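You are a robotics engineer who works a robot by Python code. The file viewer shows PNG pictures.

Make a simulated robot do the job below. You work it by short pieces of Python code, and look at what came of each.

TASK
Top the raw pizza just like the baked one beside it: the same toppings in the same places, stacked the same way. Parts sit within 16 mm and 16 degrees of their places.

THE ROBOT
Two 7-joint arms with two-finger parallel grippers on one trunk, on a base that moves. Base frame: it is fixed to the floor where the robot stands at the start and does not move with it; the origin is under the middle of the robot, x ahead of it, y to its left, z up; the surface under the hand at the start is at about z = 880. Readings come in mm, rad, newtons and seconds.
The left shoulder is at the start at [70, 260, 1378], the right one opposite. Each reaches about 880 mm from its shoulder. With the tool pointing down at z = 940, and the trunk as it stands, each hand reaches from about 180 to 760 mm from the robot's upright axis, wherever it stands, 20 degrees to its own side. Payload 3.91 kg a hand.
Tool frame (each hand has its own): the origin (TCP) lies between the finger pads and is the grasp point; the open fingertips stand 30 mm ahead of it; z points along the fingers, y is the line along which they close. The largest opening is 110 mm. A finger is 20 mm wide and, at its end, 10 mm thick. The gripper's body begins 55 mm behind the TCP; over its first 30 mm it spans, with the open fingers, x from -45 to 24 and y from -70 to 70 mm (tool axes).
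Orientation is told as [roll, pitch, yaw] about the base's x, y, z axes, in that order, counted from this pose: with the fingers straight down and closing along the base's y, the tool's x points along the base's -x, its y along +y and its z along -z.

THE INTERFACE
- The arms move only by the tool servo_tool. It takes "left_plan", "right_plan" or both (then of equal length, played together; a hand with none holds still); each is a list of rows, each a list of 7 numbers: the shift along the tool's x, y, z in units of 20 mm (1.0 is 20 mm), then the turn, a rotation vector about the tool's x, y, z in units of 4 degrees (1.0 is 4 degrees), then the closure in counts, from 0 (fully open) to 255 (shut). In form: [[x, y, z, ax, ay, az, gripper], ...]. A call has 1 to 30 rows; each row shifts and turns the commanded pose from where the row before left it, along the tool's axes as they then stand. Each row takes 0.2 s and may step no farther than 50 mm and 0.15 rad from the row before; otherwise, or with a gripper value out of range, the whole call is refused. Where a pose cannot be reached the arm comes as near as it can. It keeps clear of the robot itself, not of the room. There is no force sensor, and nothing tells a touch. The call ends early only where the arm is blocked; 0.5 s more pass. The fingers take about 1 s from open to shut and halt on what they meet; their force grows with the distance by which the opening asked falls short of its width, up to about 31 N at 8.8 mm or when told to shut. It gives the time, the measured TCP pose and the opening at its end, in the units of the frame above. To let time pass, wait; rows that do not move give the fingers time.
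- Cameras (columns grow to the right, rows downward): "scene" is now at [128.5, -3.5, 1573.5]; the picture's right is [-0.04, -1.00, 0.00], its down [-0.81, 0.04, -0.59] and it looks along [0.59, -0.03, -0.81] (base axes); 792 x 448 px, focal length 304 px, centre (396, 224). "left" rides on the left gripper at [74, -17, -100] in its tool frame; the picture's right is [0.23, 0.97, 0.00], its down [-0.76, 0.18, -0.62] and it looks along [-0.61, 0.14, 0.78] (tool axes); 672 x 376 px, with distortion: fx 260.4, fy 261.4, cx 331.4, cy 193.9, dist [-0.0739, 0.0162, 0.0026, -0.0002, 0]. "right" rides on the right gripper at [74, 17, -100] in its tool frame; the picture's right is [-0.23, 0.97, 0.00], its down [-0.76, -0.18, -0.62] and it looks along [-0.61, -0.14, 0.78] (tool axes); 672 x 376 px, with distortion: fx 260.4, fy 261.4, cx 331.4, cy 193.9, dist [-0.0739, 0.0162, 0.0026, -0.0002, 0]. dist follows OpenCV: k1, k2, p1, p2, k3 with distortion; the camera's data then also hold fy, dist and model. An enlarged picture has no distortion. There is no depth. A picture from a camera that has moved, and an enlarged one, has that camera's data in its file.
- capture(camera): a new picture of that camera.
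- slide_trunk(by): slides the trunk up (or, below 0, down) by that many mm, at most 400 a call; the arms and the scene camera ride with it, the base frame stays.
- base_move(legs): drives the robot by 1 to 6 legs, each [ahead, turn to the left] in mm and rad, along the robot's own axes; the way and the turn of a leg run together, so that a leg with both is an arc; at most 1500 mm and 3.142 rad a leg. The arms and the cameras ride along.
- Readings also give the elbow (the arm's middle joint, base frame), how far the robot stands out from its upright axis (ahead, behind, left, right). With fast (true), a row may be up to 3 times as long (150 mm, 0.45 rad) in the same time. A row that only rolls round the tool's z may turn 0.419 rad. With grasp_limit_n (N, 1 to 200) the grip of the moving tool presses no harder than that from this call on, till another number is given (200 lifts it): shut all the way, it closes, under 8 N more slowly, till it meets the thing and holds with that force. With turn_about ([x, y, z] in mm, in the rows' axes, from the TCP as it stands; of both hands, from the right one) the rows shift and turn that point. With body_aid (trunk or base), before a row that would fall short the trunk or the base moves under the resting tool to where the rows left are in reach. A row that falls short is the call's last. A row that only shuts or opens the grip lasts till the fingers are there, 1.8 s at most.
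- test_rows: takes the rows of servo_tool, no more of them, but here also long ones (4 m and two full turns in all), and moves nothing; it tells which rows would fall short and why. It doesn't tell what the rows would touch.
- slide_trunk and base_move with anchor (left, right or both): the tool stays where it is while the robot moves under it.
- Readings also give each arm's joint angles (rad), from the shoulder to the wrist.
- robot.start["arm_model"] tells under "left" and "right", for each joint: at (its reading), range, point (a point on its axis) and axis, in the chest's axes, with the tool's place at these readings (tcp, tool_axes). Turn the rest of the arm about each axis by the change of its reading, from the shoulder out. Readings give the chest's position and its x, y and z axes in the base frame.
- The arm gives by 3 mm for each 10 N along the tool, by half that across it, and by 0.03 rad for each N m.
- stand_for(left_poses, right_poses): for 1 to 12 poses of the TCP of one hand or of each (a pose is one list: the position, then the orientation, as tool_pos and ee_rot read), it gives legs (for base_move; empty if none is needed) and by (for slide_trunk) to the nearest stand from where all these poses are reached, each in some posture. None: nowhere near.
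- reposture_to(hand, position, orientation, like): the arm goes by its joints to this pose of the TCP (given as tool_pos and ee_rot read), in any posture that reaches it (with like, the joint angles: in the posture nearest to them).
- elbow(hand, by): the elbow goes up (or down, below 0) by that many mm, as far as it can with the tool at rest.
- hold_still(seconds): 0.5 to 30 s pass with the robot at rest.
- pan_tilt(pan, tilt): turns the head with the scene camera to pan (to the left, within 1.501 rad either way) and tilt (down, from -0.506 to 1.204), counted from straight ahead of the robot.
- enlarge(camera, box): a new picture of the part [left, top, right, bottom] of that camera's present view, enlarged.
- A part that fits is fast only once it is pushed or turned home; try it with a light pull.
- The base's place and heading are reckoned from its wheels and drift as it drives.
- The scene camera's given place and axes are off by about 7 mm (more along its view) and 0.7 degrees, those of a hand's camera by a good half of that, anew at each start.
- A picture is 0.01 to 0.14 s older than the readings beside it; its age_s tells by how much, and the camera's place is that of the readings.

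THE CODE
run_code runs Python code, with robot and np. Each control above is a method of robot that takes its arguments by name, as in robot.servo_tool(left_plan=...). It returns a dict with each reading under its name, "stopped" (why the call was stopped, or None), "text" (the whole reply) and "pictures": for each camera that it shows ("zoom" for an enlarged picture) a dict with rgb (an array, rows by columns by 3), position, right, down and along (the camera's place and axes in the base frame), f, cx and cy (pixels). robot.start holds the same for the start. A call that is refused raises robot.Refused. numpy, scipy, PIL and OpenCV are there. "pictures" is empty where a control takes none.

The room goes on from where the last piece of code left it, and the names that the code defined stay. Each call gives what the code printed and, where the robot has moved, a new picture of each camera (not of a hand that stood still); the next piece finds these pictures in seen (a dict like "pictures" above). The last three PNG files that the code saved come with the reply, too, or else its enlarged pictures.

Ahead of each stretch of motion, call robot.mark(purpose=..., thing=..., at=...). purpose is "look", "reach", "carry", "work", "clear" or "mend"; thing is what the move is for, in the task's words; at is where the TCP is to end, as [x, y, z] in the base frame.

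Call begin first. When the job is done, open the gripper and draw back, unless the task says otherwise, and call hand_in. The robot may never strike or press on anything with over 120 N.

Request:
begin()

```text
The code runs in /workdir/runs/start0.
time_s: 0.0
left_tool_pos: [581.8, 249.7, 1100.5]
left_ee_rot: [-0.001, 0.0, 0.001]
left_gripper_width: 109.8
left_joint angles: [1.944, -0.41, 2.391, 1.562, 0.909, 0.346, -2.698]
left_elbow: [409.6, 129.2, 1490.3]
right_tool_pos: [368.3, -120.7, 1195.9]
right_ee_rot: [0.0, 0.001, 0.0]
right_gripper_width: 110.4
right_joint angles: [2.0, 0.309, -1.763, 2.356, -1.239, 0.248, -2.663]
right_elbow: [410.2, -346.8, 1528.1]
trunk travel left (down, up): [-888.0, 52.0]
robot x, y, heading: [2.2, -0.4, 0.001]
stands out: [633.0, 284.0, 335.0, 420.0]
chest position: [0.8, 1.8, 1377.3]
chest axes: [[1.0, 0.0, -0.0002], [0.0, 1.0, 0.0], [0.0002, 0.0, 1.0]]
head pan, tilt: [-0.044, 0.937]
at 0 s; pictures: scene, right, left
```

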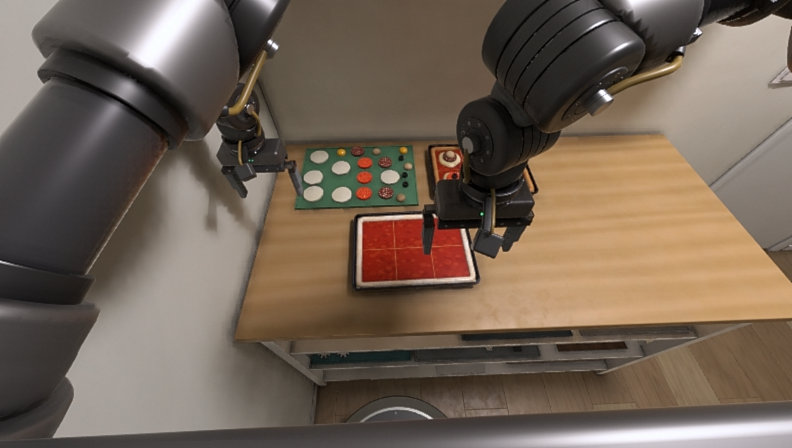

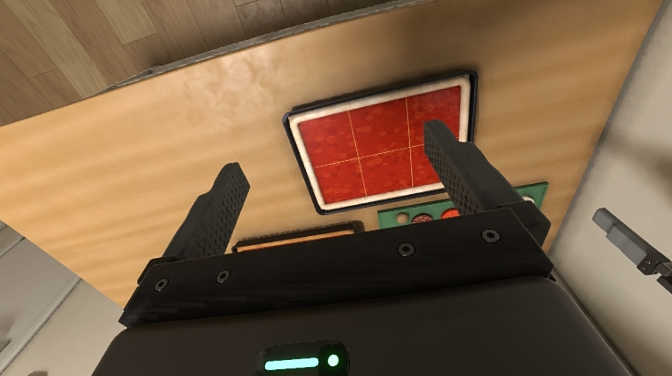

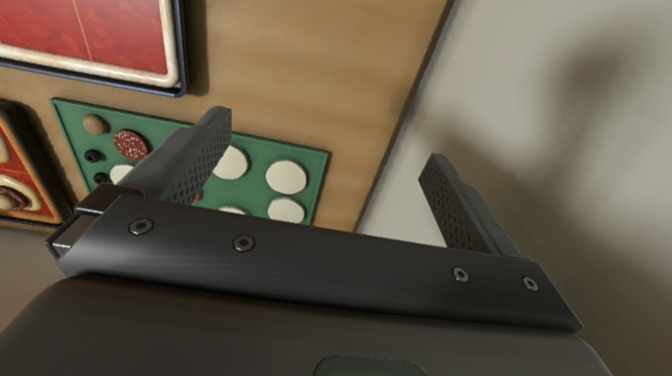

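```python
print(robot.start.keys())
for k,v in robot.start.items():
    if k not in('pictures',): print(k, v)
for c,p in robot.start['pictures'].items():
    print(c,{k:v for k,v in p.items() if k!='rgb'})
a=robot.enlarge(camera='scene',box=[285,135,425,215])
b=robot.enlarge(camera='scene',box=[410,130,550,210])
c=robot.enlarge(camera='scene',box=[335,205,495,295])
print({k:v for k,v in a['pictures']['zoom'].items() if k!='rgb'}, a['pictures']['zoom']['rgb'].shape)
```

```text
dict_keys(['stopped', 'text', 'time_s', 'left_tool_pos', 'left_ee_rot', 'left_gripper_width', 'left_joint angles', 'left_elbow', 'right_tool_pos', 'right_ee_rot', 'right_gripper_width', 'right_joint angles', 'right_elbow', 'trunk travel left (down, up)', 'robot x, y, heading', 'stands out', 'chest position', 'chest axes', 'head pan, tilt', 'pictures', 'arm_model'])
stopped None
text time_s: 0.0
left_tool_pos: [581.8, 249.7, 1100.5]
left_ee_rot: [-0.001, 0.0, 0.001]
left_gripper_width: 109.8
left_joint angles: [1.944, -0.41, 2.391, 1.562, 0.909, 0.346, -2.698]
left_elbow: [409.6, 129.2, 1490.3]
right_tool_pos: [368.3, -120.7, 1195.9]
right_ee_rot: [0.0, 0.001, 0.0]
right_gripper_width: 110.4
right_joint angles: [2.0, 0.309, -1.763, 2.356, -1.239, 0.248, -2.663]
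right_elbow: [410.2, -346.8, 1528.1]
trunk travel left (down, up): [-888.0, 52.0]
robot x, y, heading: [2.2, -0.4, 0.001]
stands out: [633.0, 284.0, 335.0, 420.0]
chest position: [0.8, 1.8, 1377.3]
chest axes: [[1.0, 0.0, -0.0002], [0.0, 1.0, 0.0], [0.0002, 0.0, 1.0]]
head pan, tilt: [-0.044, 0.937]
time_s 0.0
left_tool_pos [581.8, 249.7, 1100.5]
left_ee_rot [-0.001, 0.0, 0.001]
left_gripper_width 109.8
left_joint angles [1.944, -0.41, 2.391, 1.562, 0.909, 0.346, -2.698]
left_elbow [409.6, 129.2, 1490.3]
right_tool_pos [368.3, -120.7, 1195.9]
right_ee_rot [0.0, 0.001, 0.0]
right_gripper_width 110.4
right_joint angles [2.0, 0.309, -1.763, 2.356, -1.239, 0.248, -2.663]
right_elbow [410.2, -346.8, 1528.1]
trunk travel left (down, up) [-888.0, 52.0]
robot x, y, heading [2.2, -0.4, 0.001]
stands out [633.0, 284.0, 335.0, 420.0]
chest position [0.8, 1.8, 1377.3]
chest axes [[1.0, 0.0, -0.0002], [0.0, 1.0, 0.0], [0.0002, 0.0, 1.0]]
head pan, tilt [-0.044, 0.937]
arm_model {'left': {'at': [1.94395, -0.40998, 2.39023, 1.56224, 0.90862, 0.3461, -2.69776], 'range': [[-1.15192, 2.96706], [-0.40143, 2.56563], [-2.56563, 2.56563], [0.03491, 2.51327], [-1.46608, 1.46608], [-2.00713, 2.00713], [-3.00197, 3.00197]], 'point': [[69.7, 187.8, 0.1], [69.7, 260.2, 0.1], [166.7, 214.9, 38.0], [409.0, 128.8, 108.6], [557.7, 260.7, -15.1], [581.4, 249.4, -88.0], [581.4, 249.4, -143.0]], 'axis': [[0.0, -1.0, 0.0], [-0.3647, 0.0, 0.9311], [-0.854, 0.3986, -0.3345], [0.0223, 0.6703, 0.7418], [-0.8495, 0.4039, -0.3394], [0.4294, 0.9031, 0.0], [-0.0001, 0.0001, 1.0]], 'slides': [False, False, False, False, False, False, False], 'tcp': [581.4, 249.4, -278.0], 'tool_axes': [[-1.0, -0.0001, -0.0001], [-0.0001, 1.0, -0.0001], [0.0001, -0.0001, -1.0]]}, 'right': {'at': [1.9998, 0.30892, -1.76261, 2.35567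, -1.23988, 0.24801, -2.66267], 'range': [[-1.15192, 2.96706], [-0.40143, 2.56563], [-2.56563, 2.56563], [0.03491, 2.51327], [-1.46608, 1.46608], [-2.00713, 2.00713], [-3.00197, 3.00197]], 'point': [[69.7, -187.7, 0.1], [69.7, -260.1, 0.1], [168.1, -294.6, 45.1], [408.4, -346.2, 148.6], [350.6, -128.9, 83.1], [367.5, -120.2, 8.0], [367.5, -120.2, -47.0]], 'axis': [[0.0, -1.0, 0.0], [0.4161, 0.0, -0.9093], [0.8663, -0.3041, 0.3964], [-0.3558, 0.1816, 0.9168], [0.8608, 0.4458, 0.2457], [-0.4599, 0.888, 0.0], [0.0002, 0.0001, -1.0]], 'slides': [False, False, False, False, False, False, False], 'tcp': [367.6, -120.1, -182.0], 'tool_axes': [[-1.0, 0.0011, -0.0002], [0.0011, 1.0, 0.0001], [0.0002, 0.0001, -1.0]]}}
scene {'position': array([ 128.5,   -3.5, 1573.5]), 'right': array([-0.0439, -0.999 ,  0.    ]), 'down': array([-0.8052,  0.0354, -0.592 ]), 'along': array([ 0.5914, -0.026 , -0.8059]), 'f': 304.1, 'cx': 396.0, 'cy': 224.0, 'age_s': 0.033}
right {'position': array([ 293.8, -103.3, 1295.3]), 'right': array([2.287e-01, 9.735e-01, 7.000e-04]), 'down': array([ 0.7615, -0.1794,  0.6228]), 'along': array([ 0.6065, -0.1419, -0.7823]), 'f': 260.4, 'cx': 331.4, 'cy': 193.9, 'fy': 261.4, 'dist': array([-0.0739,  0.0162,  0.0026, -0.0002,  0.    ]), 'model': 'radial', 'age_s': 0.041}
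left {'position': array([ 508.3,  233.6, 1199.2]), 'right': array([-0.2268,  0.9739,  0.0012]), 'down': array([0.7632, 0.1769, 0.6215]), 'along': array([ 0.6051,  0.1418, -0.7834]), 'f': 260.4, 'cx': 331.4, 'cy': 193.9, 'fy': 261.4, 'dist': array([-0.0739,  0.0162,  0.0026, -0.0002,  0.    ]), 'model': 'radial', 'age_s': 0.045}
{'position': array([ 128.5,   -3.5, 1573.5]), 'right': array([-0.0439, -0.999 ,  0.    ]), 'down': array([-0.8052,  0.0354, -0.592 ]), 'along': array([ 0.5914, -0.026 , -0.8059]), 'f': 1703.1, 'cx': 625.6, 'cy': 498.4, 'age_s': 0.033} (448, 792, 3)
at 0 s; pictures: 002_zoom.png, 003_zoom.png, 004_zoom.png
```

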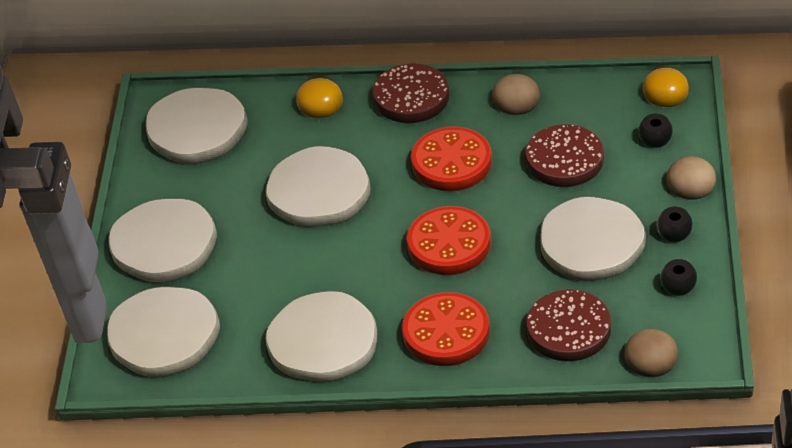

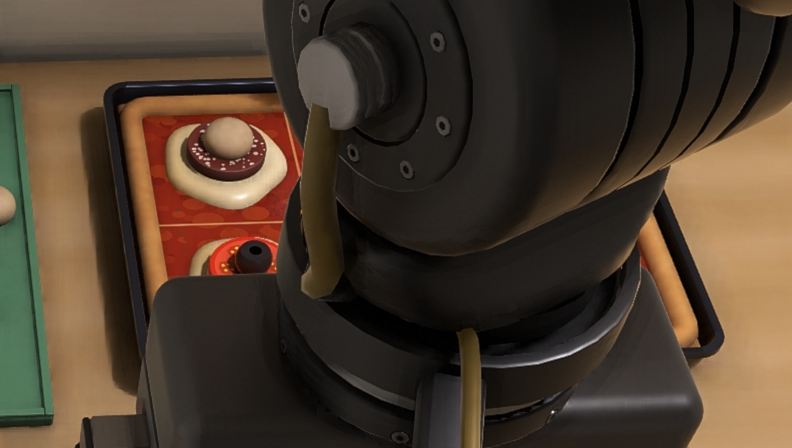

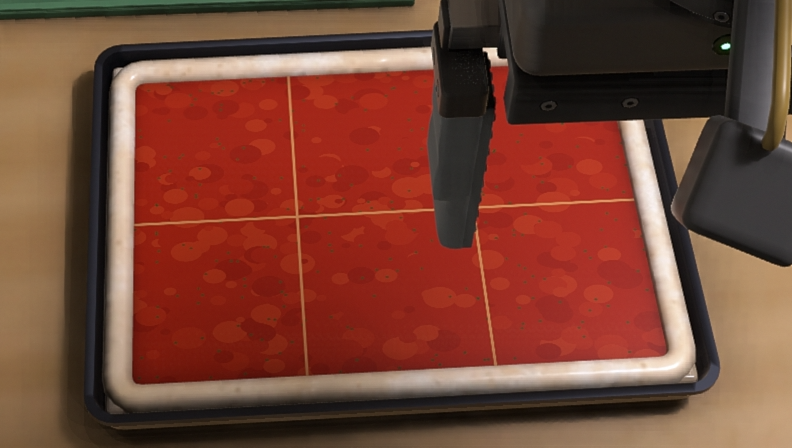

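```python
import cv2
from PIL import Image
from scipy.spatial.transform import Rotation as Ro
np.set_printoptions(precision=1,suppress=True,linewidth=150)
def ray(p,u,v):
    if 'dist' in p and p.get('dist') is not None:
        K=np.array([[p['f'],0,p['cx']],[0,p['fy'],p['cy']],[0,0,1.]])
        x,y=cv2.undistortPoints(np.array([[[u,v]]],float),K,np.array(p['dist'],float))[0,0]
    else:
        x,y=(u-p['cx'])/p['f'],(v-p['cy'])/p['f']
    d=np.array(p['along'])+x*np.array(p['right'])+y*np.array(p['down'])
    return d/np.linalg.norm(d)
def onz(p,u,v,z):
    d=ray(p,u,v);o=np.array(p['position'],float)
    return o+d*(z-o[2])/d[2]
def proj(p,X):
    d=np.array(X,float)-p['position']
    c=np.array([d@p['right'],d@p['down'],d@p['along']])
    if 'dist' in p and p.get('dist') is not None:
        K=np.array([[p['f'],0,p['cx']],[0,p['fy'],p['cy']],[0,0,1.]])
        return cv2.projectPoints(c[None],np.zeros(3),np.zeros(3),K,np.array(p['dist'],float))[0][0,0]
    return np.array([p['cx']+p['f']*c[0]/c[2],p['cy']+p['f']*c[1]/c[2]])
Zb=a['pictures']['zoom'];Zk=b['pictures']['zoom'];Zr=c['pictures']['zoom']
items={'m1':(196,121),'m2':(162,235),'m3':(163,326),'m4':(318,182),'m5':(321,331),'m6':(592,233),'t1':(451,153),'t2':(448,235),'t3':(446,324),'s1':(411,88),'s2':(565,151),'s3':(569,320),'y1':(319,97),'y2':(665,87),'u1':(516,93),'u2':(691,177),'u3':(651,352),'o1':(655,130),'o2':(674,224),'o3':(678,277)}
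for k,(u,v) in items.items(): print(k,onz(Zb,u,v,893))
for uv in [(122,73),(719,58),(752,388),(56,411)]: print('board',onz(Zb,*uv,888))
for uv in [(136,84),(133,384),(668,355),(297,216),(635,200),(289,77),(307,375),(496,365),(135,225)]: print('raw',onz(Zr,*uv,895))
for uv in [(143,117),(160,225),(225,165),(255,260),(698,345)]: print('baked',onz(Zk,*uv,895))
S0=robot.start['pictures']['scene']
for uv in [(236,340),(792,318),(665,133),(287,143)]: print('table',onz(S0,*uv,880))
```

```text
m1 [916.1 216.5 893. ]
m2 [821.9 225.6 893. ]
m3 [753.2 217.  893. ]
m4 [860.8 141.1 893. ]
m5 [745.9 132.3 893. ]
m6 [812.9 -14.8 893. ]
t1 [881.8  65.2 893. ]
t2 [814.9  65.8 893. ]
t3 [748.   65.6 893. ]
s1 [940.   90.2 893. ]
s2 [880.6  -1.2 893. ]
s3 [748.   -0.3 893. ]
y1 [934.3 145.1 893. ]
y2 [934.2 -62.7 893. ]
u1 [932.7  27.1 893. ]
u2 [855.6 -73.1 893. ]
u3 [723.3 -43.1 893. ]
o1 [896.3 -54.6 893. ]
o2 [818.  -61.1 893. ]
o3 [777.1 -60.8 893. ]
board [967.6 267.9 888. ]
board [965.6 -97.9 888. ]
board [700.4 -95.  888. ]
board [700.8 267.2 888. ]
raw [638.4  67.5 895. ]
raw [454.6  65.  895. ]
raw [ 458.6 -199.9  895. ]
raw [547.5 -19.3 895. ]
raw [ 549.6 -199.4  895. ]
raw [639.5 -18.7 895. ]
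raw [455.7 -20.4 895. ]
raw [ 457. -114.  895.]
raw [545.7  66.  895. ]
baked [ 925.4 -169.2  895. ]
baked [ 832.9 -167.8  895. ]
baked [ 881.1 -212.1  895. ]
baked [ 802.8 -217.3  895. ]
baked [ 728.8 -444.5  895. ]
table [335.1 341.4 880. ]
table [ 328.6 -926.4  880. ]
table [ 1003.7 -1018.6   880. ]
table [1007.5  341.7  880. ]
at 0 s; pictures: none, as the robot has not moved
```

```python
for uv in [(320,385),(610,372),(400,378)]: print('floor',onz(S0,*uv,0))
for z in (200,300,400): print('base front',z,onz(S0,392,396,z))
d=robot.enlarge(camera='scene',box=[220,290,520,448])
d2=robot.enlarge(camera='scene',box=[480,250,792,448])
for P in ([[935,145,905,0,0,0],[500,-150,910,0,0,0]], [[935,-63,905,0,0,0],[916,216,905,0,0,0],[500,-150,910,0,0,0],[500,20,910,0,0,0]],[[820,225,905,0,0,0],[750,-43,905,0,0,0],[500,-150,910,0,0,0]]):
    try:
        r=robot.stand_for(left_poses=P); print(r if r is None else r['text'])
    except Exception as e: print(e)
    try:
        r=robot.stand_for(right_poses=P); print(r if r is None else r['text'])
    except Exception as e: print(e)
```

```text
floor [376.  337.3   0. ]
floor [  371.  -1027.2     0. ]
floor [389.  -33.7   0. ]
base front 200 [292.9   5.1 200. ]
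base front 300 [280.9   4.5 300. ]
base front 400 [269.    3.9 400. ]
legs: None
by: None
legs: None
by: None
legs: None
by: None
legs: None
by: None
legs: [[0.0, -1.047]]
by: -200.0
legs: [[0.0, 1.571]]
by: -100.0
at 0 s; pictures: scene, 005_zoom.png, 006_zoom.png
```

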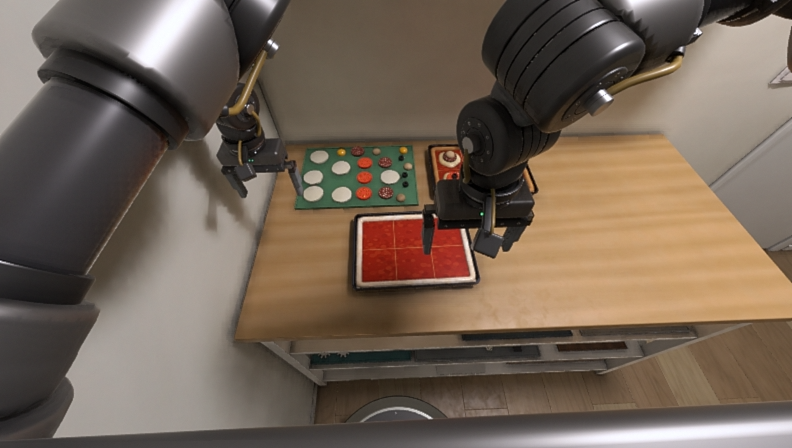

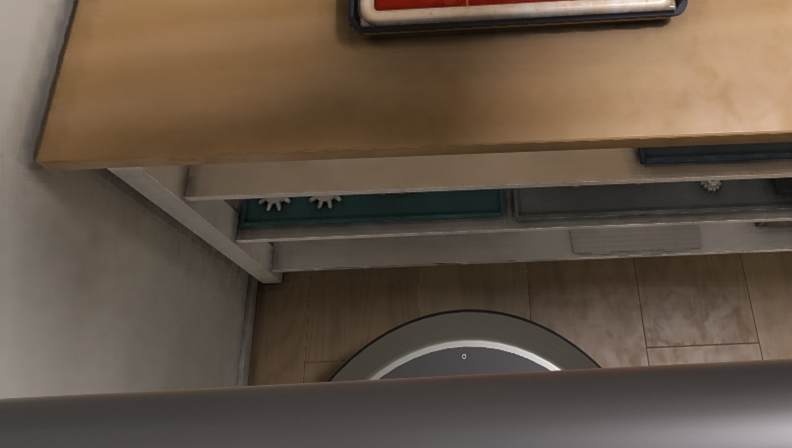

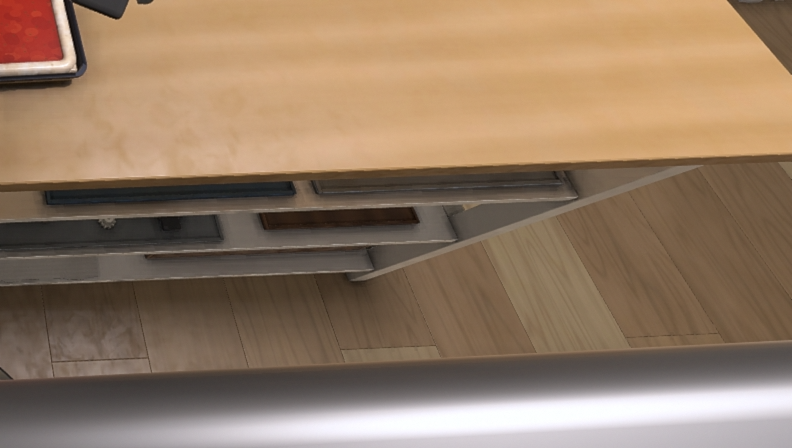

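```python
R0=np.diag([-1.,1,-1])
def Rof(rpy): return Ro.from_euler('xyz',rpy).as_matrix()@R0
def rpyof(R): return Ro.from_matrix(R@R0).as_euler('xyz')
last=robot.start
def pose(h,r=None):
    r=r or last
    return np.array(r[h+'_tool_pos'],float),Rof(r[h+'_ee_rot'])
def rows_from(p0,Rs,poses,grips):
    rows=[];p,R=p0,Rs
    for (q,Q),g in zip(poses,grips):
        rows.append([*(R.T@(q-p)/20),*(Ro.from_matrix(R.T@Q).as_rotvec()/np.radians(4)),float(g)])
        p,R=q,Q
    return [[float(x) for x in r] for r in rows]
def line(p0,Ra,p1,Rb,n):
    s=np.arange(1,n+1)/n; s=0.5*s+0.5*(3*s**2-2*s**3)
    rv=Ro.from_matrix(Ra.T@Rb).as_rotvec()
    return [(p0+(p1-p0)*t,Ra@Ro.from_rotvec(rv*t).as_matrix()) for t in s]
p,R=pose('right')
tgt=np.array([330,-400,1230.])
ps=line(p,R,tgt,R,8)
rows=rows_from(p,R,ps,[0]*8)
t=robot.test_rows(right_plan=rows);print(t['text'])
```

```text
right hand would fall short: row 4, 5, 6, 7, 8 (row 4: joint 3, 4, 7 at its end (1 is at the shoulder); short by 11.0 mm and 0.017 rad; another posture of the arm reaches the last pose; with body_aid the robot looks for a place from which the rows are in reach)
at 0 s; pictures: scene
```

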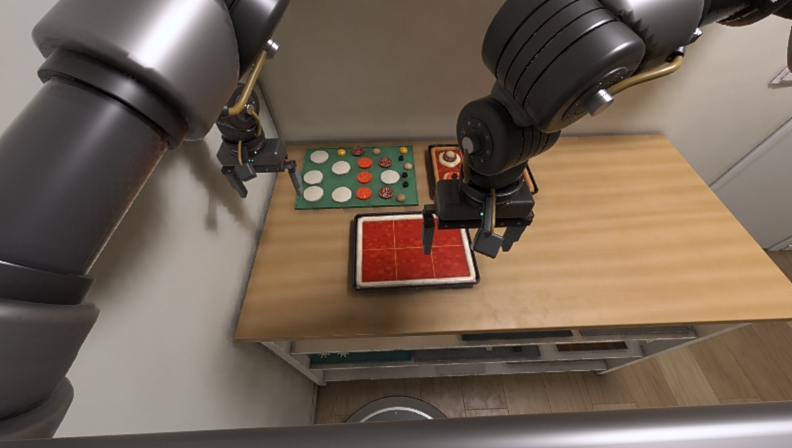

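```python
for tgt,rpy in [([420,-420,1200],[0,0,0]),([400,-430,1200],[0,0,-0.5]),([380,-450,1220],[0,0,-0.7]),([420,-450,1230],[0,0,-0.6]),([450,-450,1230],[0,-0.3,-0.6])]:
    ps=line(p,R,np.array(tgt,float),Rof(rpy),9)
    rows=rows_from(p,R,ps,[0]*9)
    t=robot.test_rows(right_plan=rows);print(tgt,rpy,t['text'], proj(S0,tgt), proj(S0,np.array(tgt)+[0,70,80]))
print({k:v for k,v in t.items() if k!='pictures'})
```

```text
[420, -420, 1200] [0, 0, 0] right hand would fall short: row 4, 5, 6, 7, 8, 9 (row 4: joint 5, 7 at its end (1 is at the shoulder); short by 4.0 mm and 0.0 rad; another posture of the arm reaches the last pose; with body_aid the robot looks for a place from which the rows are in reach) [649.3 206.2] [638.6 170.7]
[400, -430, 1200] [0, 0, -0.5] right hand would fall short: row 7, 8, 9 (row 7: joint 5, 7 at its end (1 is at the shoulder); short by 20.0 mm and 0.017 rad; another posture of the arm reaches the last pose; with body_aid the robot looks for a place from which the rows are in reach) [662.5 215.9] [653.6 181. ]
[380, -450, 1220] [0, 0, -0.7] right hand would fall short: row 9 (row 9: joint 5, 7 at its end (1 is at the shoulder); short by 25.0 mm and 0.052 rad; another posture of the arm reaches the last pose; with body_aid the robot looks for a place from which the rows are in reach) [693.1 217.8] [689.  180.7]
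[420, -450, 1230] [0, 0, -0.6] right hand would fall short: row 7, 8, 9 (row 7: joint 3, 7 at its end (1 is at the shoulder); short by 32.0 mm and 0.052 rad; another posture of the arm reaches the last pose; with body_aid the robot looks for a place from which the rows are in reach) [681.9 192.9] [676. 153.]
[450, -450, 1230] [0, -0.3, -0.6] right hand would fall short: row 8, 9 (row 8: joint 3, 7 at its end (1 is at the shoulder); short by 7.0 mm and 0.0 rad; another posture of the arm reaches the last pose; with body_aid the robot looks for a place from which the rows are in reach) [670.5 178.7] [663.  138.3]
{'stopped': None, 'text': 'right hand would fall short: row 8, 9 (row 8: joint 3, 7 at its end (1 is at the shoulder); short by 7.0 mm and 0.0 rad; another posture of the arm reaches the last pose; with body_aid the robot looks for a place from which the rows are in reach)', 'right hand would fall short': 'row 8, 9 (row 8: joint 3, 7 at its end (1 is at the shoulder); short by 7.0 mm and 0.0 rad; another posture of the arm reaches the last pose; with body_aid the robot looks for a place from which the rows are in reach)'}
at 0 s; pictures: scene
```

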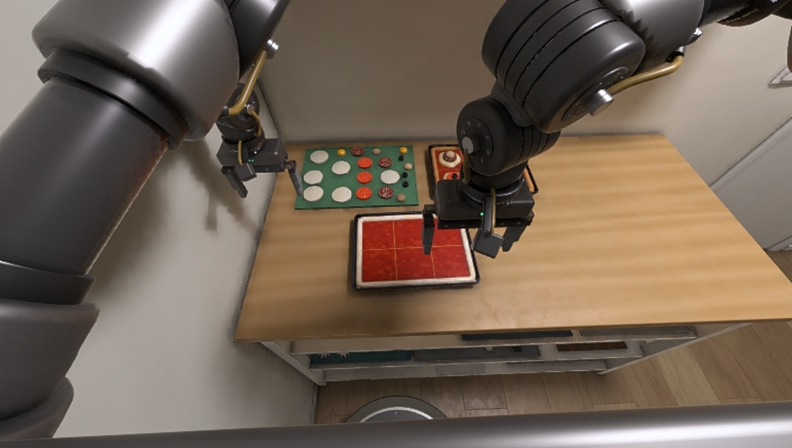

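```python
from scipy.optimize import least_squares
AM=robot.start['arm_model']
def rotm(a,t):
    a=a/np.linalg.norm(a);K=np.array([[0,-a[2],a[1]],[a[2],0,-a[0]],[-a[1],a[0],0]])
    return np.eye(3)+np.sin(t)*K+(1-np.cos(t))*K@K
MM={h:dict(at=np.array(m['at']),rg=np.array(m['range']),pt=np.array(m['point']),ax=np.array(m['axis']),tcp=np.array(m['tcp']),R=np.array(m['tool_axes']).T) for h,m in AM.items()}
def fk(h,q,full=False):
    m=MM[h];Rr=np.eye(3);t=np.zeros(3);pts=[];axs=[]
    for i in range(7):
        pts.append(Rr@m['pt'][i]+t);axs.append(Rr@m['ax'][i])
        Ri=rotm(m['ax'][i],q[i]-m['at'][i]);ti=m['pt'][i]-Ri@m['pt'][i]
        t=Rr@ti+t;Rr=Rr@Ri
    P=Rr@m['tcp']+t
    if full: return P,Rr@m['R'],np.array(pts),np.array(axs)
    return P,Rr@m['R']
def jac(h,q):
    P,Rr,pts,axs=fk(h,q,True)
    return P,Rr,np.vstack([np.cross(axs,P-pts).T,axs.T*200])
def ik(h,P,Rt,q0,margin=0.03,it=60):
    m=MM[h];lo=m['rg'][:,0]+margin;hi=m['rg'][:,1]-margin
    q=np.clip(np.array(q0,float),lo,hi)
    for k in range(it):
        p_,R_,J=jac(h,q)
        e=np.r_[P-p_,200*Ro.from_matrix(Rt@R_.T).as_rotvec()]
        if np.linalg.norm(e)<0.3: break
        free=np.ones(7,bool)
        for _ in range(3):
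            Jf=J*free
            dq=Jf.T@np.linalg.solve(Jf@Jf.T+100*np.eye(6),e)
            bad=((q<=lo+1e-6)&(dq<0))|((q>=hi-1e-6)&(dq>0))
            if not bad.any(): break
            free&=~bad
        dq*=min(1,0.3/max(1e-9,abs(dq).max()))
        q=np.clip(q+dq,lo,hi)
    return q,np.linalg.norm(e)
def tochest(P,Rt,stand):
    x,y,th,z=stand;Rz=rotm(np.array([0,0,1.]),th)
    return Rz.T@(np.array(P,float)-[x,y,z]),Rz.T@Rt
np.set_printoptions(precision=2)
print(fk('left',np.zeros(7),True))
print(fk('right',np.zeros(7),True))
rng=np.random.default_rng(0)
def sols(h,P,Rt,stand,n=20):
    out=[]
    Pc,Rc=tochest(P,Rt,stand)
    for i in range(n):
        q0=rng.uniform(MM[h]['rg'][:,0],MM[h]['rg'][:,1])
        q,e=ik(h,Pc,Rc,q0)
        if e<1: out.append(q)
    return out
for q in sols('right',[380,-450,1200],Rof([0,0,-0.5]),(0,0,0,1377)): print(q,fk('right',q,True)[2][3])
```

```text
(array([  69.79,  260.16, -877.85]), array([[-1., -0.,  0.],
       [-0.,  1., -0.],
       [-0., -0., -1.]]), array([[  69.7 ,  187.8 ,    0.1 ],
       [  69.7 ,  260.2 ,    0.1 ],
       [  69.63,  260.16, -113.47],
       [ 100.7 ,  260.11, -378.31],
       [  69.69,  260.14, -610.36],
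       [  69.75,  260.16, -687.85],
       [  69.77,  260.15, -742.85]]), array([[ 0., -1.,  0.],
       [ 1.,  0.,  0.],
       [-0., -0.,  1.],
       [ 0., -1., -0.],
       [ 1.,  0.,  0.],
       [ 0., -1.,  0.],
       [-0.,  0.,  1.]]))
(array([  69.83, -259.99, -877.95]), array([[-1.,  0.,  0.],
       [ 0.,  1., -0.],
       [-0., -0., -1.]]), array([[  69.7 , -187.7 ,    0.1 ],
       [  69.7 , -260.1 ,    0.1 ],
       [  69.69, -260.07, -113.47],
       [ 100.68, -260.12, -378.34],
       [  69.68, -260.11, -610.49],
       [  69.72, -260.07, -687.95],
       [  69.74, -260.07, -742.95]]), array([[ 0., -1.,  0.],
       [-1.,  0., -0.],
       [ 0., -0., -1.],
       [-0., -1.,  0.],
       [-1.,  0., -0.],
       [-0., -1.,  0.],
       [ 0., -0., -1.]]))
at 0 s; pictures: none, as the robot has not moved
```

```python
def campose(h,P,Rt):
    s=1 if h=='left' else -1
    p0,Ra=pose(h,robot.start);c=robot.start['pictures'][h]
    d=dict(c);d.pop('rgb')
    d['position']=np.array(P)+Rt@Ra.T@(c['position']-p0)
    for k in('right','down','along'): d[k]=Rt@Ra.T@c[k]
    return d
for tgt,rpy in [([480,-480,1200],[0,-0.6,0]),([480,-480,1200],[0,-0.6,0.3]),([450,-480,1180],[0,-0.7,0.2]),([500,-500,1150],[0,-0.6,0.3]),([450,-450,1150],[0,-0.6,0.0]),([450,-480,1200],[0,-0.8,0.0]),([520,-520,1200],[0,-0.6,0.0])]:
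    ps=line(p,R,np.array(tgt,float),Rof(rpy),10)
    rows=rows_from(p,R,ps,[0]*10)
    t=robot.test_rows(right_plan=rows);print(tgt,rpy,t['text'][:150], proj(S0,tgt))
    cp=campose('right',tgt,Rof(rpy))
    print('   ',[proj(cp,X).round() for X in ([925,-170,895],[925,-440,895],[740,-170,895],[740,-440,895])])
```

```text
[480, -480, 1200] [0, -0.6, 0] right hand would fall short: row 5, 6, 7, 8, 9, 10 (row 5: joint 4, 5, 7 at its end (1 is at the shoulder); short by 23.0 mm and 0.035 rad; another po [664.7  178.04]
    [array([478.,  99.]), array([365., 122.]), array([513.,  34.]), array([358.,  68.])]
[480, -480, 1200] [0, -0.6, 0.3] right hand would fall short: row 4, 5, 6, 7, 8, 9, 10 (row 4: joint 4, 5, 7 at its end (1 is at the shoulder); short by 20.0 mm and 0.035 rad; another [664.7  178.04]
    [array([414., 127.]), array([312., 132.]), array([450.,  77.]), array([316.,  78.])]
[450, -480, 1180] [0, -0.7, 0.2] right hand would fall short: row 4, 5, 6, 7, 8, 9, 10 (row 4: joint 3, 4, 7 at its end (1 is at the shoulder); short by 20.0 mm and 0.035 rad; another [666.31 198.96]
    [array([429., 109.]), array([326., 121.]), array([464.,  60.]), array([326.,  73.])]
[500, -500, 1150] [0, -0.6, 0.3] right hand would fall short: row 4, 5, 6, 7, 8, 9, 10 (row 4: joint 5, 7 at its end (1 is at the shoulder); short by 33.0 mm and 0.052 rad; another po [650.18 189.03]
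    [array([429., 139.]), array([323., 146.]), array([472.,  90.]), array([331.,  92.])]
[450, -450, 1150] [0, -0.6, 0.0] right hand would fall short: row 5, 6, 7, 8, 9, 10 (row 5: joint 3, 4, 7 at its end (1 is at the shoulder); short by 21.0 mm and 0.035 rad; another po [637.88 210.58]
    [array([468., 127.]), array([358., 148.]), array([499.,  73.]), array([348., 104.])]
[450, -480, 1200] [0, -0.8, 0.0] right hand would fall short: row 4, 5, 6, 7, 8, 9, 10 (row 4: joint 3, 4 at its end (1 is at the shoulder); short by 33.0 mm and 0.087 rad; another po [674.97 191.01]
    [array([471.,  58.]), array([358.,  83.]), array([511.,  -7.]), array([351.,  30.])]
[520, -520, 1200] [0, -0.6, 0.0] right hand would fall short: row 4, 5, 6, 7, 8, 9, 10 (row 4: joint 5, 7 at its end (1 is at the shoulder); short by 12.0 mm and 0.017 rad; another po [673.83 161.39]
    [array([502.,  85.]), array([381., 109.]), array([551.,   7.]), array([380.,  45.])]
at 0 s; pictures: scene
```

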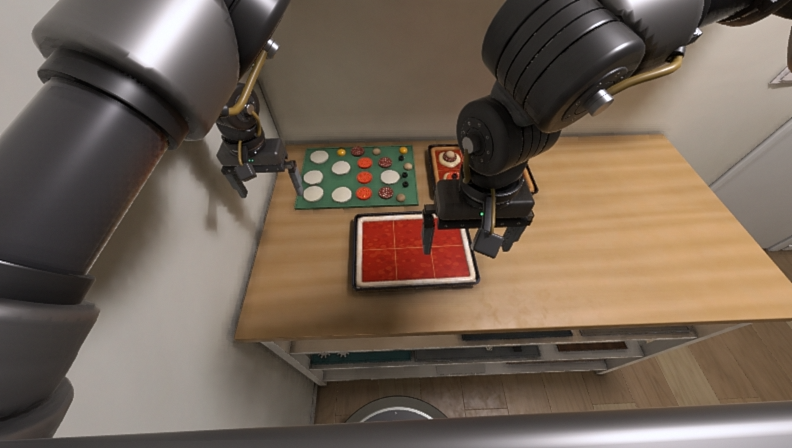

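```python
def tri(obs):
    A=np.zeros((3,3));b_=np.zeros(3)
    for p_,u,v in obs:
        d=ray(p_,u,v);M=np.eye(3)-np.outer(d,d);A+=M;b_+=M@p_['position']
    X=np.linalg.solve(A,b_)
    return X,[round(float(np.linalg.norm(np.cross(X-p_['position'],ray(p_,u,v)))),1) for p_,u,v in obs]
L0=robot.start['pictures']['left'];RR0=robot.start['pictures']['right']
print(tri([(Zb,569,320),(L0,131,144)]));print(tri([(Zb,163,326),(L0,286,177)]));print(tri([(Zb,651,352),(L0,96,124)]))
print(tri([(Zb,651,352),(RR0,402,218)]))
print(tri([(Zr,297,216),(RR0,409,146)]),tri([(Zr,133,384),(RR0,461,86)]))
zl=robot.enlarge(camera='left',box=[0,0,340,230])
zr=robot.enlarge(camera='right',box=[270,60,500,230])
def follow(h,q,poses,stand,margin=0.03):
    out=[];worst=0
    for P,Rt in poses:
        q,e=ik(h,*tochest(P,Rt,stand),q,margin);out.append(q);worst=max(worst,e)
    return np.array(out),worst
qr=np.array(last['right_joint angles']);ql=np.array(last['left_joint angles'])
for tgt in ([400,-400,1200],[450,-400,1150],[350,-400,1100],[300,-450,1150],[500,-450,1150]):
  for rpy in ([0,0,0],[0,0,-0.8],[0,0,-1.5],[0,0,0.8],[-.4,0,-0.8],[0,-.4,-0.8]):
    ps=line(p,R,np.array(tgt,float),Rof(rpy),10)
    t=robot.test_rows(right_plan=rows_from(p,R,ps,[0]*10))
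    qs,w=follow('right',qr,ps,(0,0,0,1377.3))
    print(tgt,rpy,round(w,1),qs[-1],t['text'][:70])
```

```text
(array([730.55,   1.73, 897.43]), [10.1, 10.1])
(array([732.14, 215.5 , 903.63]), [9.1, 9.1])
(array([709.72, -40.61, 894.83]), [9.3, 9.3])
(array([742.05, -41.82, 863.48]), [6.0, 6.0])
(array([539.64, -19.8 , 895.12]), [6.6, 6.6]) (array([448.71,  63.42, 898.42]), [4.0, 4.0])
[400, -400, 1200] [0, 0, 0] 74.9 [ 2.2   0.87 -2.1   2.48 -1.44  0.1  -2.97] right hand would fall short: row 5, 6, 7, 8, 9, 10 (row 5: joint 5, 7 
[400, -400, 1200] [0, 0, -0.8] 0.0 [ 2.2   1.07 -2.08  2.23 -1.44  0.26 -2.81] every row is in reach
[400, -400, 1200] [0, 0, -1.5] 0.3 [ 2.2   1.07 -2.08  2.23 -1.44  0.26 -2.11] every row is in reach
[400, -400, 1200] [0, 0, 0.8] 178.0 [ 2.06  0.34 -2.36  2.48 -1.44 -0.18 -2.97] right hand would fall short: row 4, 5, 6, 7, 8, 9, 10 (row 4: joint 5,
[400, -400, 1200] [-0.4, 0, -0.8] 0.2 [ 2.24  0.7  -2.37  2.08 -1.44  0.44 -2.8 ] every row is in reach
[400, -400, 1200] [0, -0.4, -0.8] 10.0 [ 2.44  0.77 -2.54  2.48 -1.2  -0.14 -2.44] right hand would fall short: row 6 (row 6: joint 3, 4 at its end (1 is
[450, -400, 1150] [0, 0, 0] 89.7 [ 2.02  0.81 -2.11  2.38 -1.44 -0.12 -2.97] right hand would fall short: row 5, 6, 7, 8, 9, 10 (row 5: joint 5, 7 
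[450, -400, 1150] [0, 0, -0.8] 0.0 [ 1.98  1.   -2.02  2.02 -1.38  0.15 -2.92] every row is in reach
[450, -400, 1150] [0, 0, -1.5] 0.0 [ 1.98  1.   -2.02  2.02 -1.38  0.15 -2.22] every row is in reach
[450, -400, 1150] [0, 0, 0.8] 165.9 [ 1.93  0.29 -2.54  2.48 -1.44 -0.59 -2.97] right hand would fall short: row 3, 4, 5, 6, 7, 8, 9, 10 (row 3: joint
[450, -400, 1150] [-0.4, 0, -0.8] 0.3 [ 2.04  0.64 -2.33  1.84 -1.44  0.36 -2.91] every row is in reach
[450, -400, 1150] [0, -0.4, -0.8] 0.0 [ 2.03  0.87 -2.16  2.3  -1.43 -0.26 -2.54] every row is in reach
[350, -400, 1100] [0, 0, 0] 62.0 [ 1.87  0.88 -2.12  2.48 -1.44 -0.16 -2.97] right hand would fall short: row 6, 7, 8, 9, 10 (row 6: joint 4, 7 at 
[350, -400, 1100] [0, 0, -0.8] 0.3 [ 2.21  1.05 -2.54  2.37 -1.08 -0.06 -2.76] every row is in reach
[350, -400, 1100] [0, 0, -1.5] 0.3 [ 2.21  1.05 -2.54  2.37 -1.08 -0.06 -2.06] every row is in reach
[350, -400, 1100] [0, 0, 0.8] 156.7 [ 1.89  0.25 -2.54  2.48 -1.24 -0.46 -2.97] right hand would fall short: row 4, 5, 6, 7, 8, 9, 10 (row 4: joint 4,
[350, -400, 1100] [-0.4, 0, -0.8] 0.1 [ 1.93  0.81 -2.25  2.23 -1.44  0.16 -2.61] every row is in reach
[350, -400, 1100] [0, -0.4, -0.8] 30.8 [ 2.08  0.82 -2.54  2.48 -1.19 -0.44 -2.4 ] right hand would fall short: row 4, 5, 6, 7, 9 (row 4: joint 3, 4 at i
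[300, -450, 1150] [0, 0, 0] 96.5 [ 2.24  0.84 -2.54  2.48 -1.26 -0.   -2.97] right hand would fall short: row 4, 5, 6, 7, 8, 9, 10 (row 4: joint 3,
[300, -450, 1150] [0, 0, -0.8] 20.9 [ 2.55  1.35 -2.53  2.48 -1.43  0.12 -2.87] right hand would fall short: row 4, 5, 6 (row 4: joint 3, 4 at its end
[300, -450, 1150] [0, 0, -1.5] 20.9 [ 2.55  1.35 -2.53  2.48 -1.43  0.11 -2.17] right hand would fall short: row 4, 5, 6, 7, 8, 9, 10 (row 4: joint 3,
[300, -450, 1150] [0, 0, 0.8] 189.4 [ 1.78  0.38 -2.54  2.48 -1.44 -0.37 -2.97] right hand would fall short: row 4, 5, 6, 7, 8, 9, 10 (row 4: joint 4,
[300, -450, 1150] [-0.4, 0, -0.8] 5.0 [ 2.28  0.93 -2.53  2.4  -1.4   0.21 -2.68] every row is in reach
[300, -450, 1150] [0, -0.4, -0.8] 57.6 [ 2.43  1.25 -2.54  2.48 -1.41 -0.16 -2.78] right hand would fall short: row 3, 4, 5, 6, 7, 8, 9 (row 3: joint 4 a
[500, -450, 1150] [0, 0, 0] 126.7 [ 2.2   0.64 -2.54  2.21 -1.15 -0.18 -2.97] right hand would fall short: row 4, 5, 6, 7, 8, 9, 10 (row 4: joint 5,
[500, -450, 1150] [0, 0, -0.8] 20.2 [ 2.22  0.83 -2.54  1.83 -1.05  0.25 -2.97] right hand would fall short: row 8, 9, 10 (row 8: joint 3, 7 at its en
[500, -450, 1150] [0, 0, -1.5] 0.0 [ 1.96  0.98 -2.05  1.72 -1.39  0.19 -2.5 ] every row is in reach
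[500, -450, 1150] [0, 0, 0.8] 202.4 [ 1.98  0.34 -2.54  2.48 -1.44 -0.79 -2.97] right hand would fall short: row 3, 4, 5, 6, 7, 8, 9, 10 (row 3: joint
[500, -450, 1150] [-0.4, 0, -0.8] 24.8 [ 2.09  0.58 -2.54  1.68 -1.29  0.37 -2.97] right hand would fall short: row 8, 9, 10 (row 8: joint 3, 7 at its en
[500, -450, 1150] [0, -0.4, -0.8] 0.0 [ 1.97  0.97 -2.08  2.03 -1.42 -0.26 -2.89] every row is in reach
at 0 s; pictures: scene, 030_zoom.png, 031_zoom.png
```

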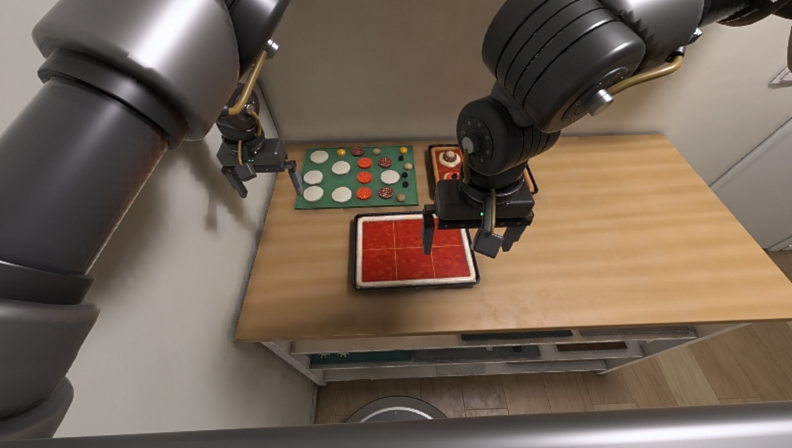

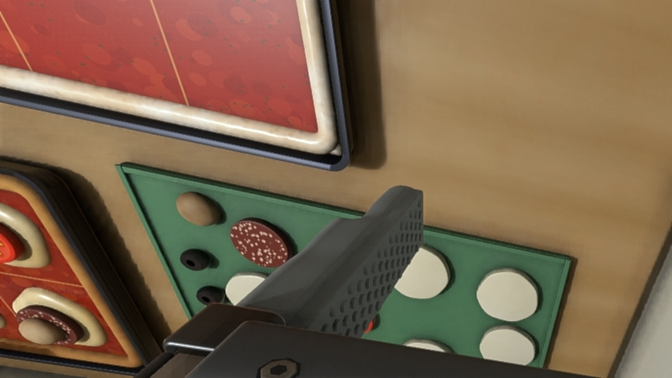

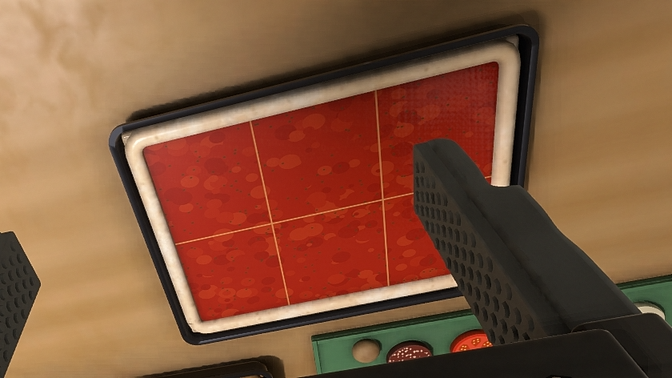

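```python
tgt=np.array([400,-400,1200.])
ps=line(p,R,tgt,Rof([0,0,-0.9]),9)
rows=rows_from(p,R,ps,[0]*9)
print(robot.test_rows(right_plan=rows)['text'])
robot.mark(purpose='look',thing='baked pizza',at=tgt.tolist())
last=robot.servo_tool(right_plan=rows);print(last['text'])
Zk=robot.enlarge(camera='scene',box=[418,132,550,207])['pictures']['zoom']
Zr=robot.enlarge(camera='scene',box=[335,205,495,295])['pictures']['zoom']
```

```text
every row is in reach
time_s: 2.4
left_tool_pos: [581.2, 248.2, 1100.5]
left_ee_rot: [-0.001, 0.0, 0.001]
left_gripper_width: 109.8
left_joint angles: [1.944, -0.41, 2.391, 1.562, 0.909, 0.347, -2.697]
left_elbow: [409.6, 129.2, 1490.3]
right_tool_pos: [397.2, -402.0, 1200.6]
right_ee_rot: [0.005, 0.002, -0.902]
right_gripper_width: 110.4
right_joint angles: [2.307, 1.047, -2.234, 2.241, -1.353, 0.269, -2.705]
right_elbow: [237.3, -574.3, 1504.6]
right joints allow a turn about the tool's z of: [5.585, -0.175]
trunk travel left (down, up): [-888.0, 52.0]
robot x, y, heading: [2.2, -0.4, 0.001]
stands out: [633.0, 284.0, 334.0, 654.0]
chest position: [-0.9, -1.6, 1377.3]
chest axes: [[1.0, 0.0, -0.0002], [0.0, 1.0, 0.0006], [0.0002, -0.0006, 1.0]]
head pan, tilt: [-0.044, 0.937]
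at 2 s; pictures: scene, right, 065_zoom.png, 066_zoom.png
```

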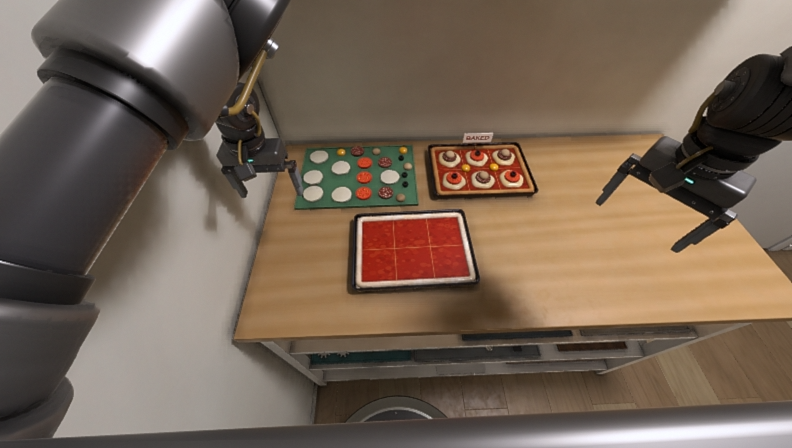

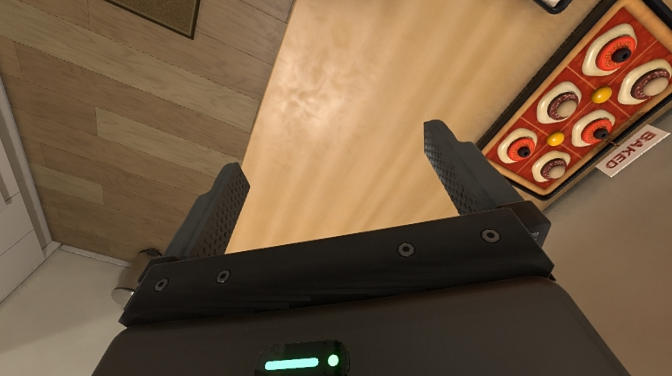

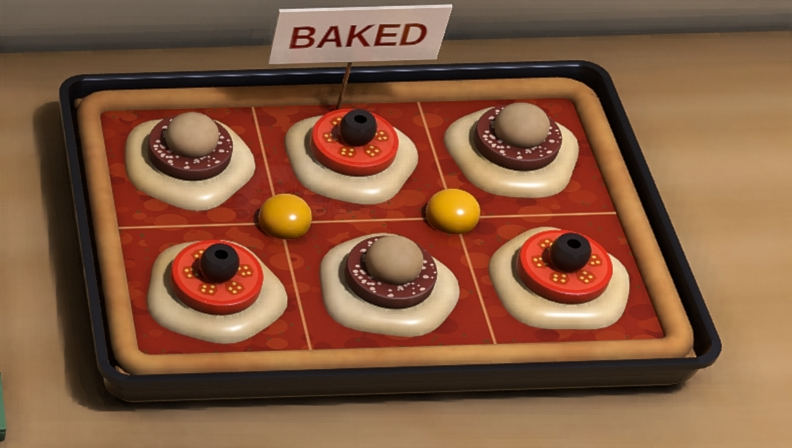

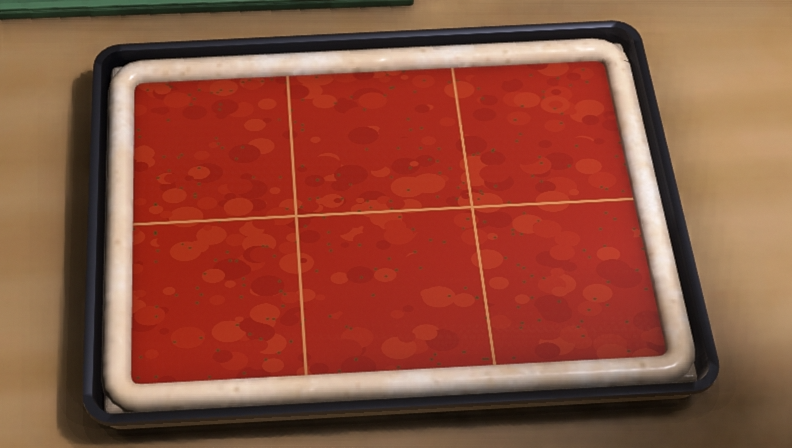

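```python
S1=seen['scene'];RR1=seen['right']
zr1=robot.enlarge(camera='right',box=[440,0,672,200])['pictures']['zoom']
zs1=robot.enlarge(camera='scene',box=[585,140,765,260])['pictures']['zoom']
zs2=robot.enlarge(camera='scene',box=[200,125,340,205])['pictures']['zoom']
```

```text
at 2 s; pictures: 068_zoom.png, 069_zoom.png, 070_zoom.png
```

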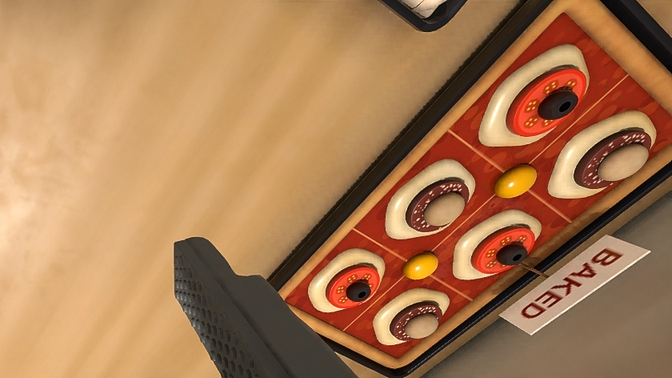

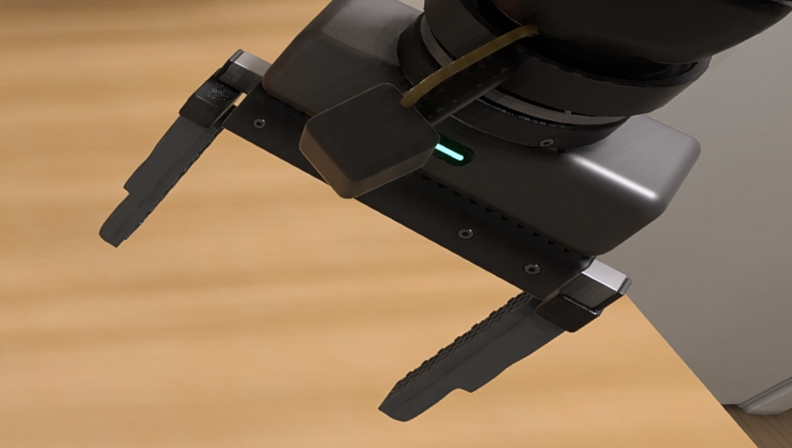

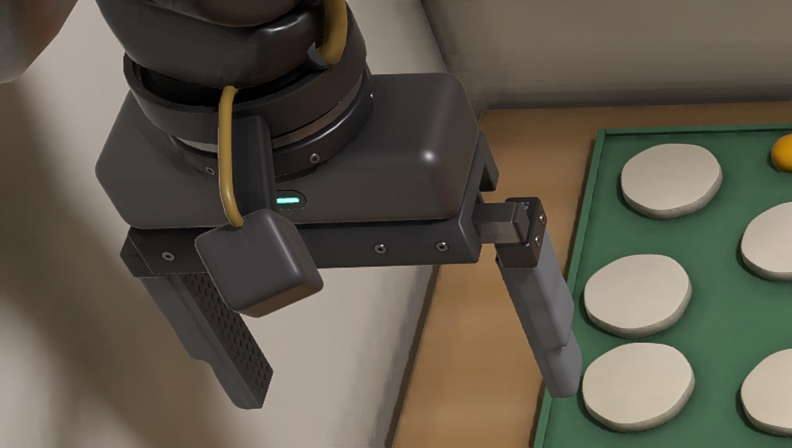

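```python
def crop(p_,c,half=30,s=6,marks=()):
    im=Image.fromarray(p_['rgb']);u,v=int(round(c[0])),int(round(c[1]))
    t=np.array(im.crop((u-half,v-half,u+half,v+half)).resize((2*half*s,2*half*s),Image.BICUBIC))
    t=np.clip((t/255.)**0.6*255,0,255).astype(np.uint8).copy()
    for m in marks:
        cv2.drawMarker(t,(int((m[0]-u+half+.5)*s),int((m[1]-v+half+.5)*s)),(0,255,0),cv2.MARKER_CROSS,9,1)
    for k in range(-half,half,1):
        if (u+k)%10==0: cv2.line(t,(int((k+half+.5)*s),0),(int((k+half+.5)*s),8),(0,0,255),1);cv2.putText(t,str(u+k),(int((k+half)*s)-10,20),0,0.35,(0,0,255),1)
        if (v+k)%10==0: cv2.line(t,(0,int((k+half+.5)*s)),(8,int((k+half+.5)*s)),(0,0,255),1);cv2.putText(t,str(v+k),(10,int((k+half+.5)*s)+4),0,0.35,(0,0,255),1)
    return t
def sheet(ts,n,name):
    while len(ts)%n: ts.append(np.zeros_like(ts[0]))
    Image.fromarray(np.vstack([np.hstack(ts[i:i+n]) for i in range(0,len(ts),n)])).save(name)
def tipc(P,Rt,s,w=110):
    return [P+Rt@np.array([x,s*y,30.]) for x in(-10,10) for y in (w/2,w/2+10)]
Zr0=c['pictures']['zoom'];zl=zl['pictures']['zoom'] if 'pictures' in zl else zl;zr=zr['pictures']['zoom'] if 'pictures' in zr else zr
PR0=pose('right',robot.start);PL0=pose('left',robot.start);PR1=pose('right');PL1=pose('left');read1=last
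ts=[]
for pic,ps_,s in [(Zr0,PR0,1),(zs1,PR1,1),(zs1,PR1,-1),(zs2,PL1,1),(zs2,PL1,-1),(zr,PR0,1),(zl,PL0,-1),(L0,PL0,1)]:
    m=[proj(pic,X) for X in tipc(*ps_,s)]
    ts.append(crop(pic,np.mean(m,0),40,4,m))
sheet(ts,4,'tips.png')
```

```text
at 2 s; pictures: tips.png
```

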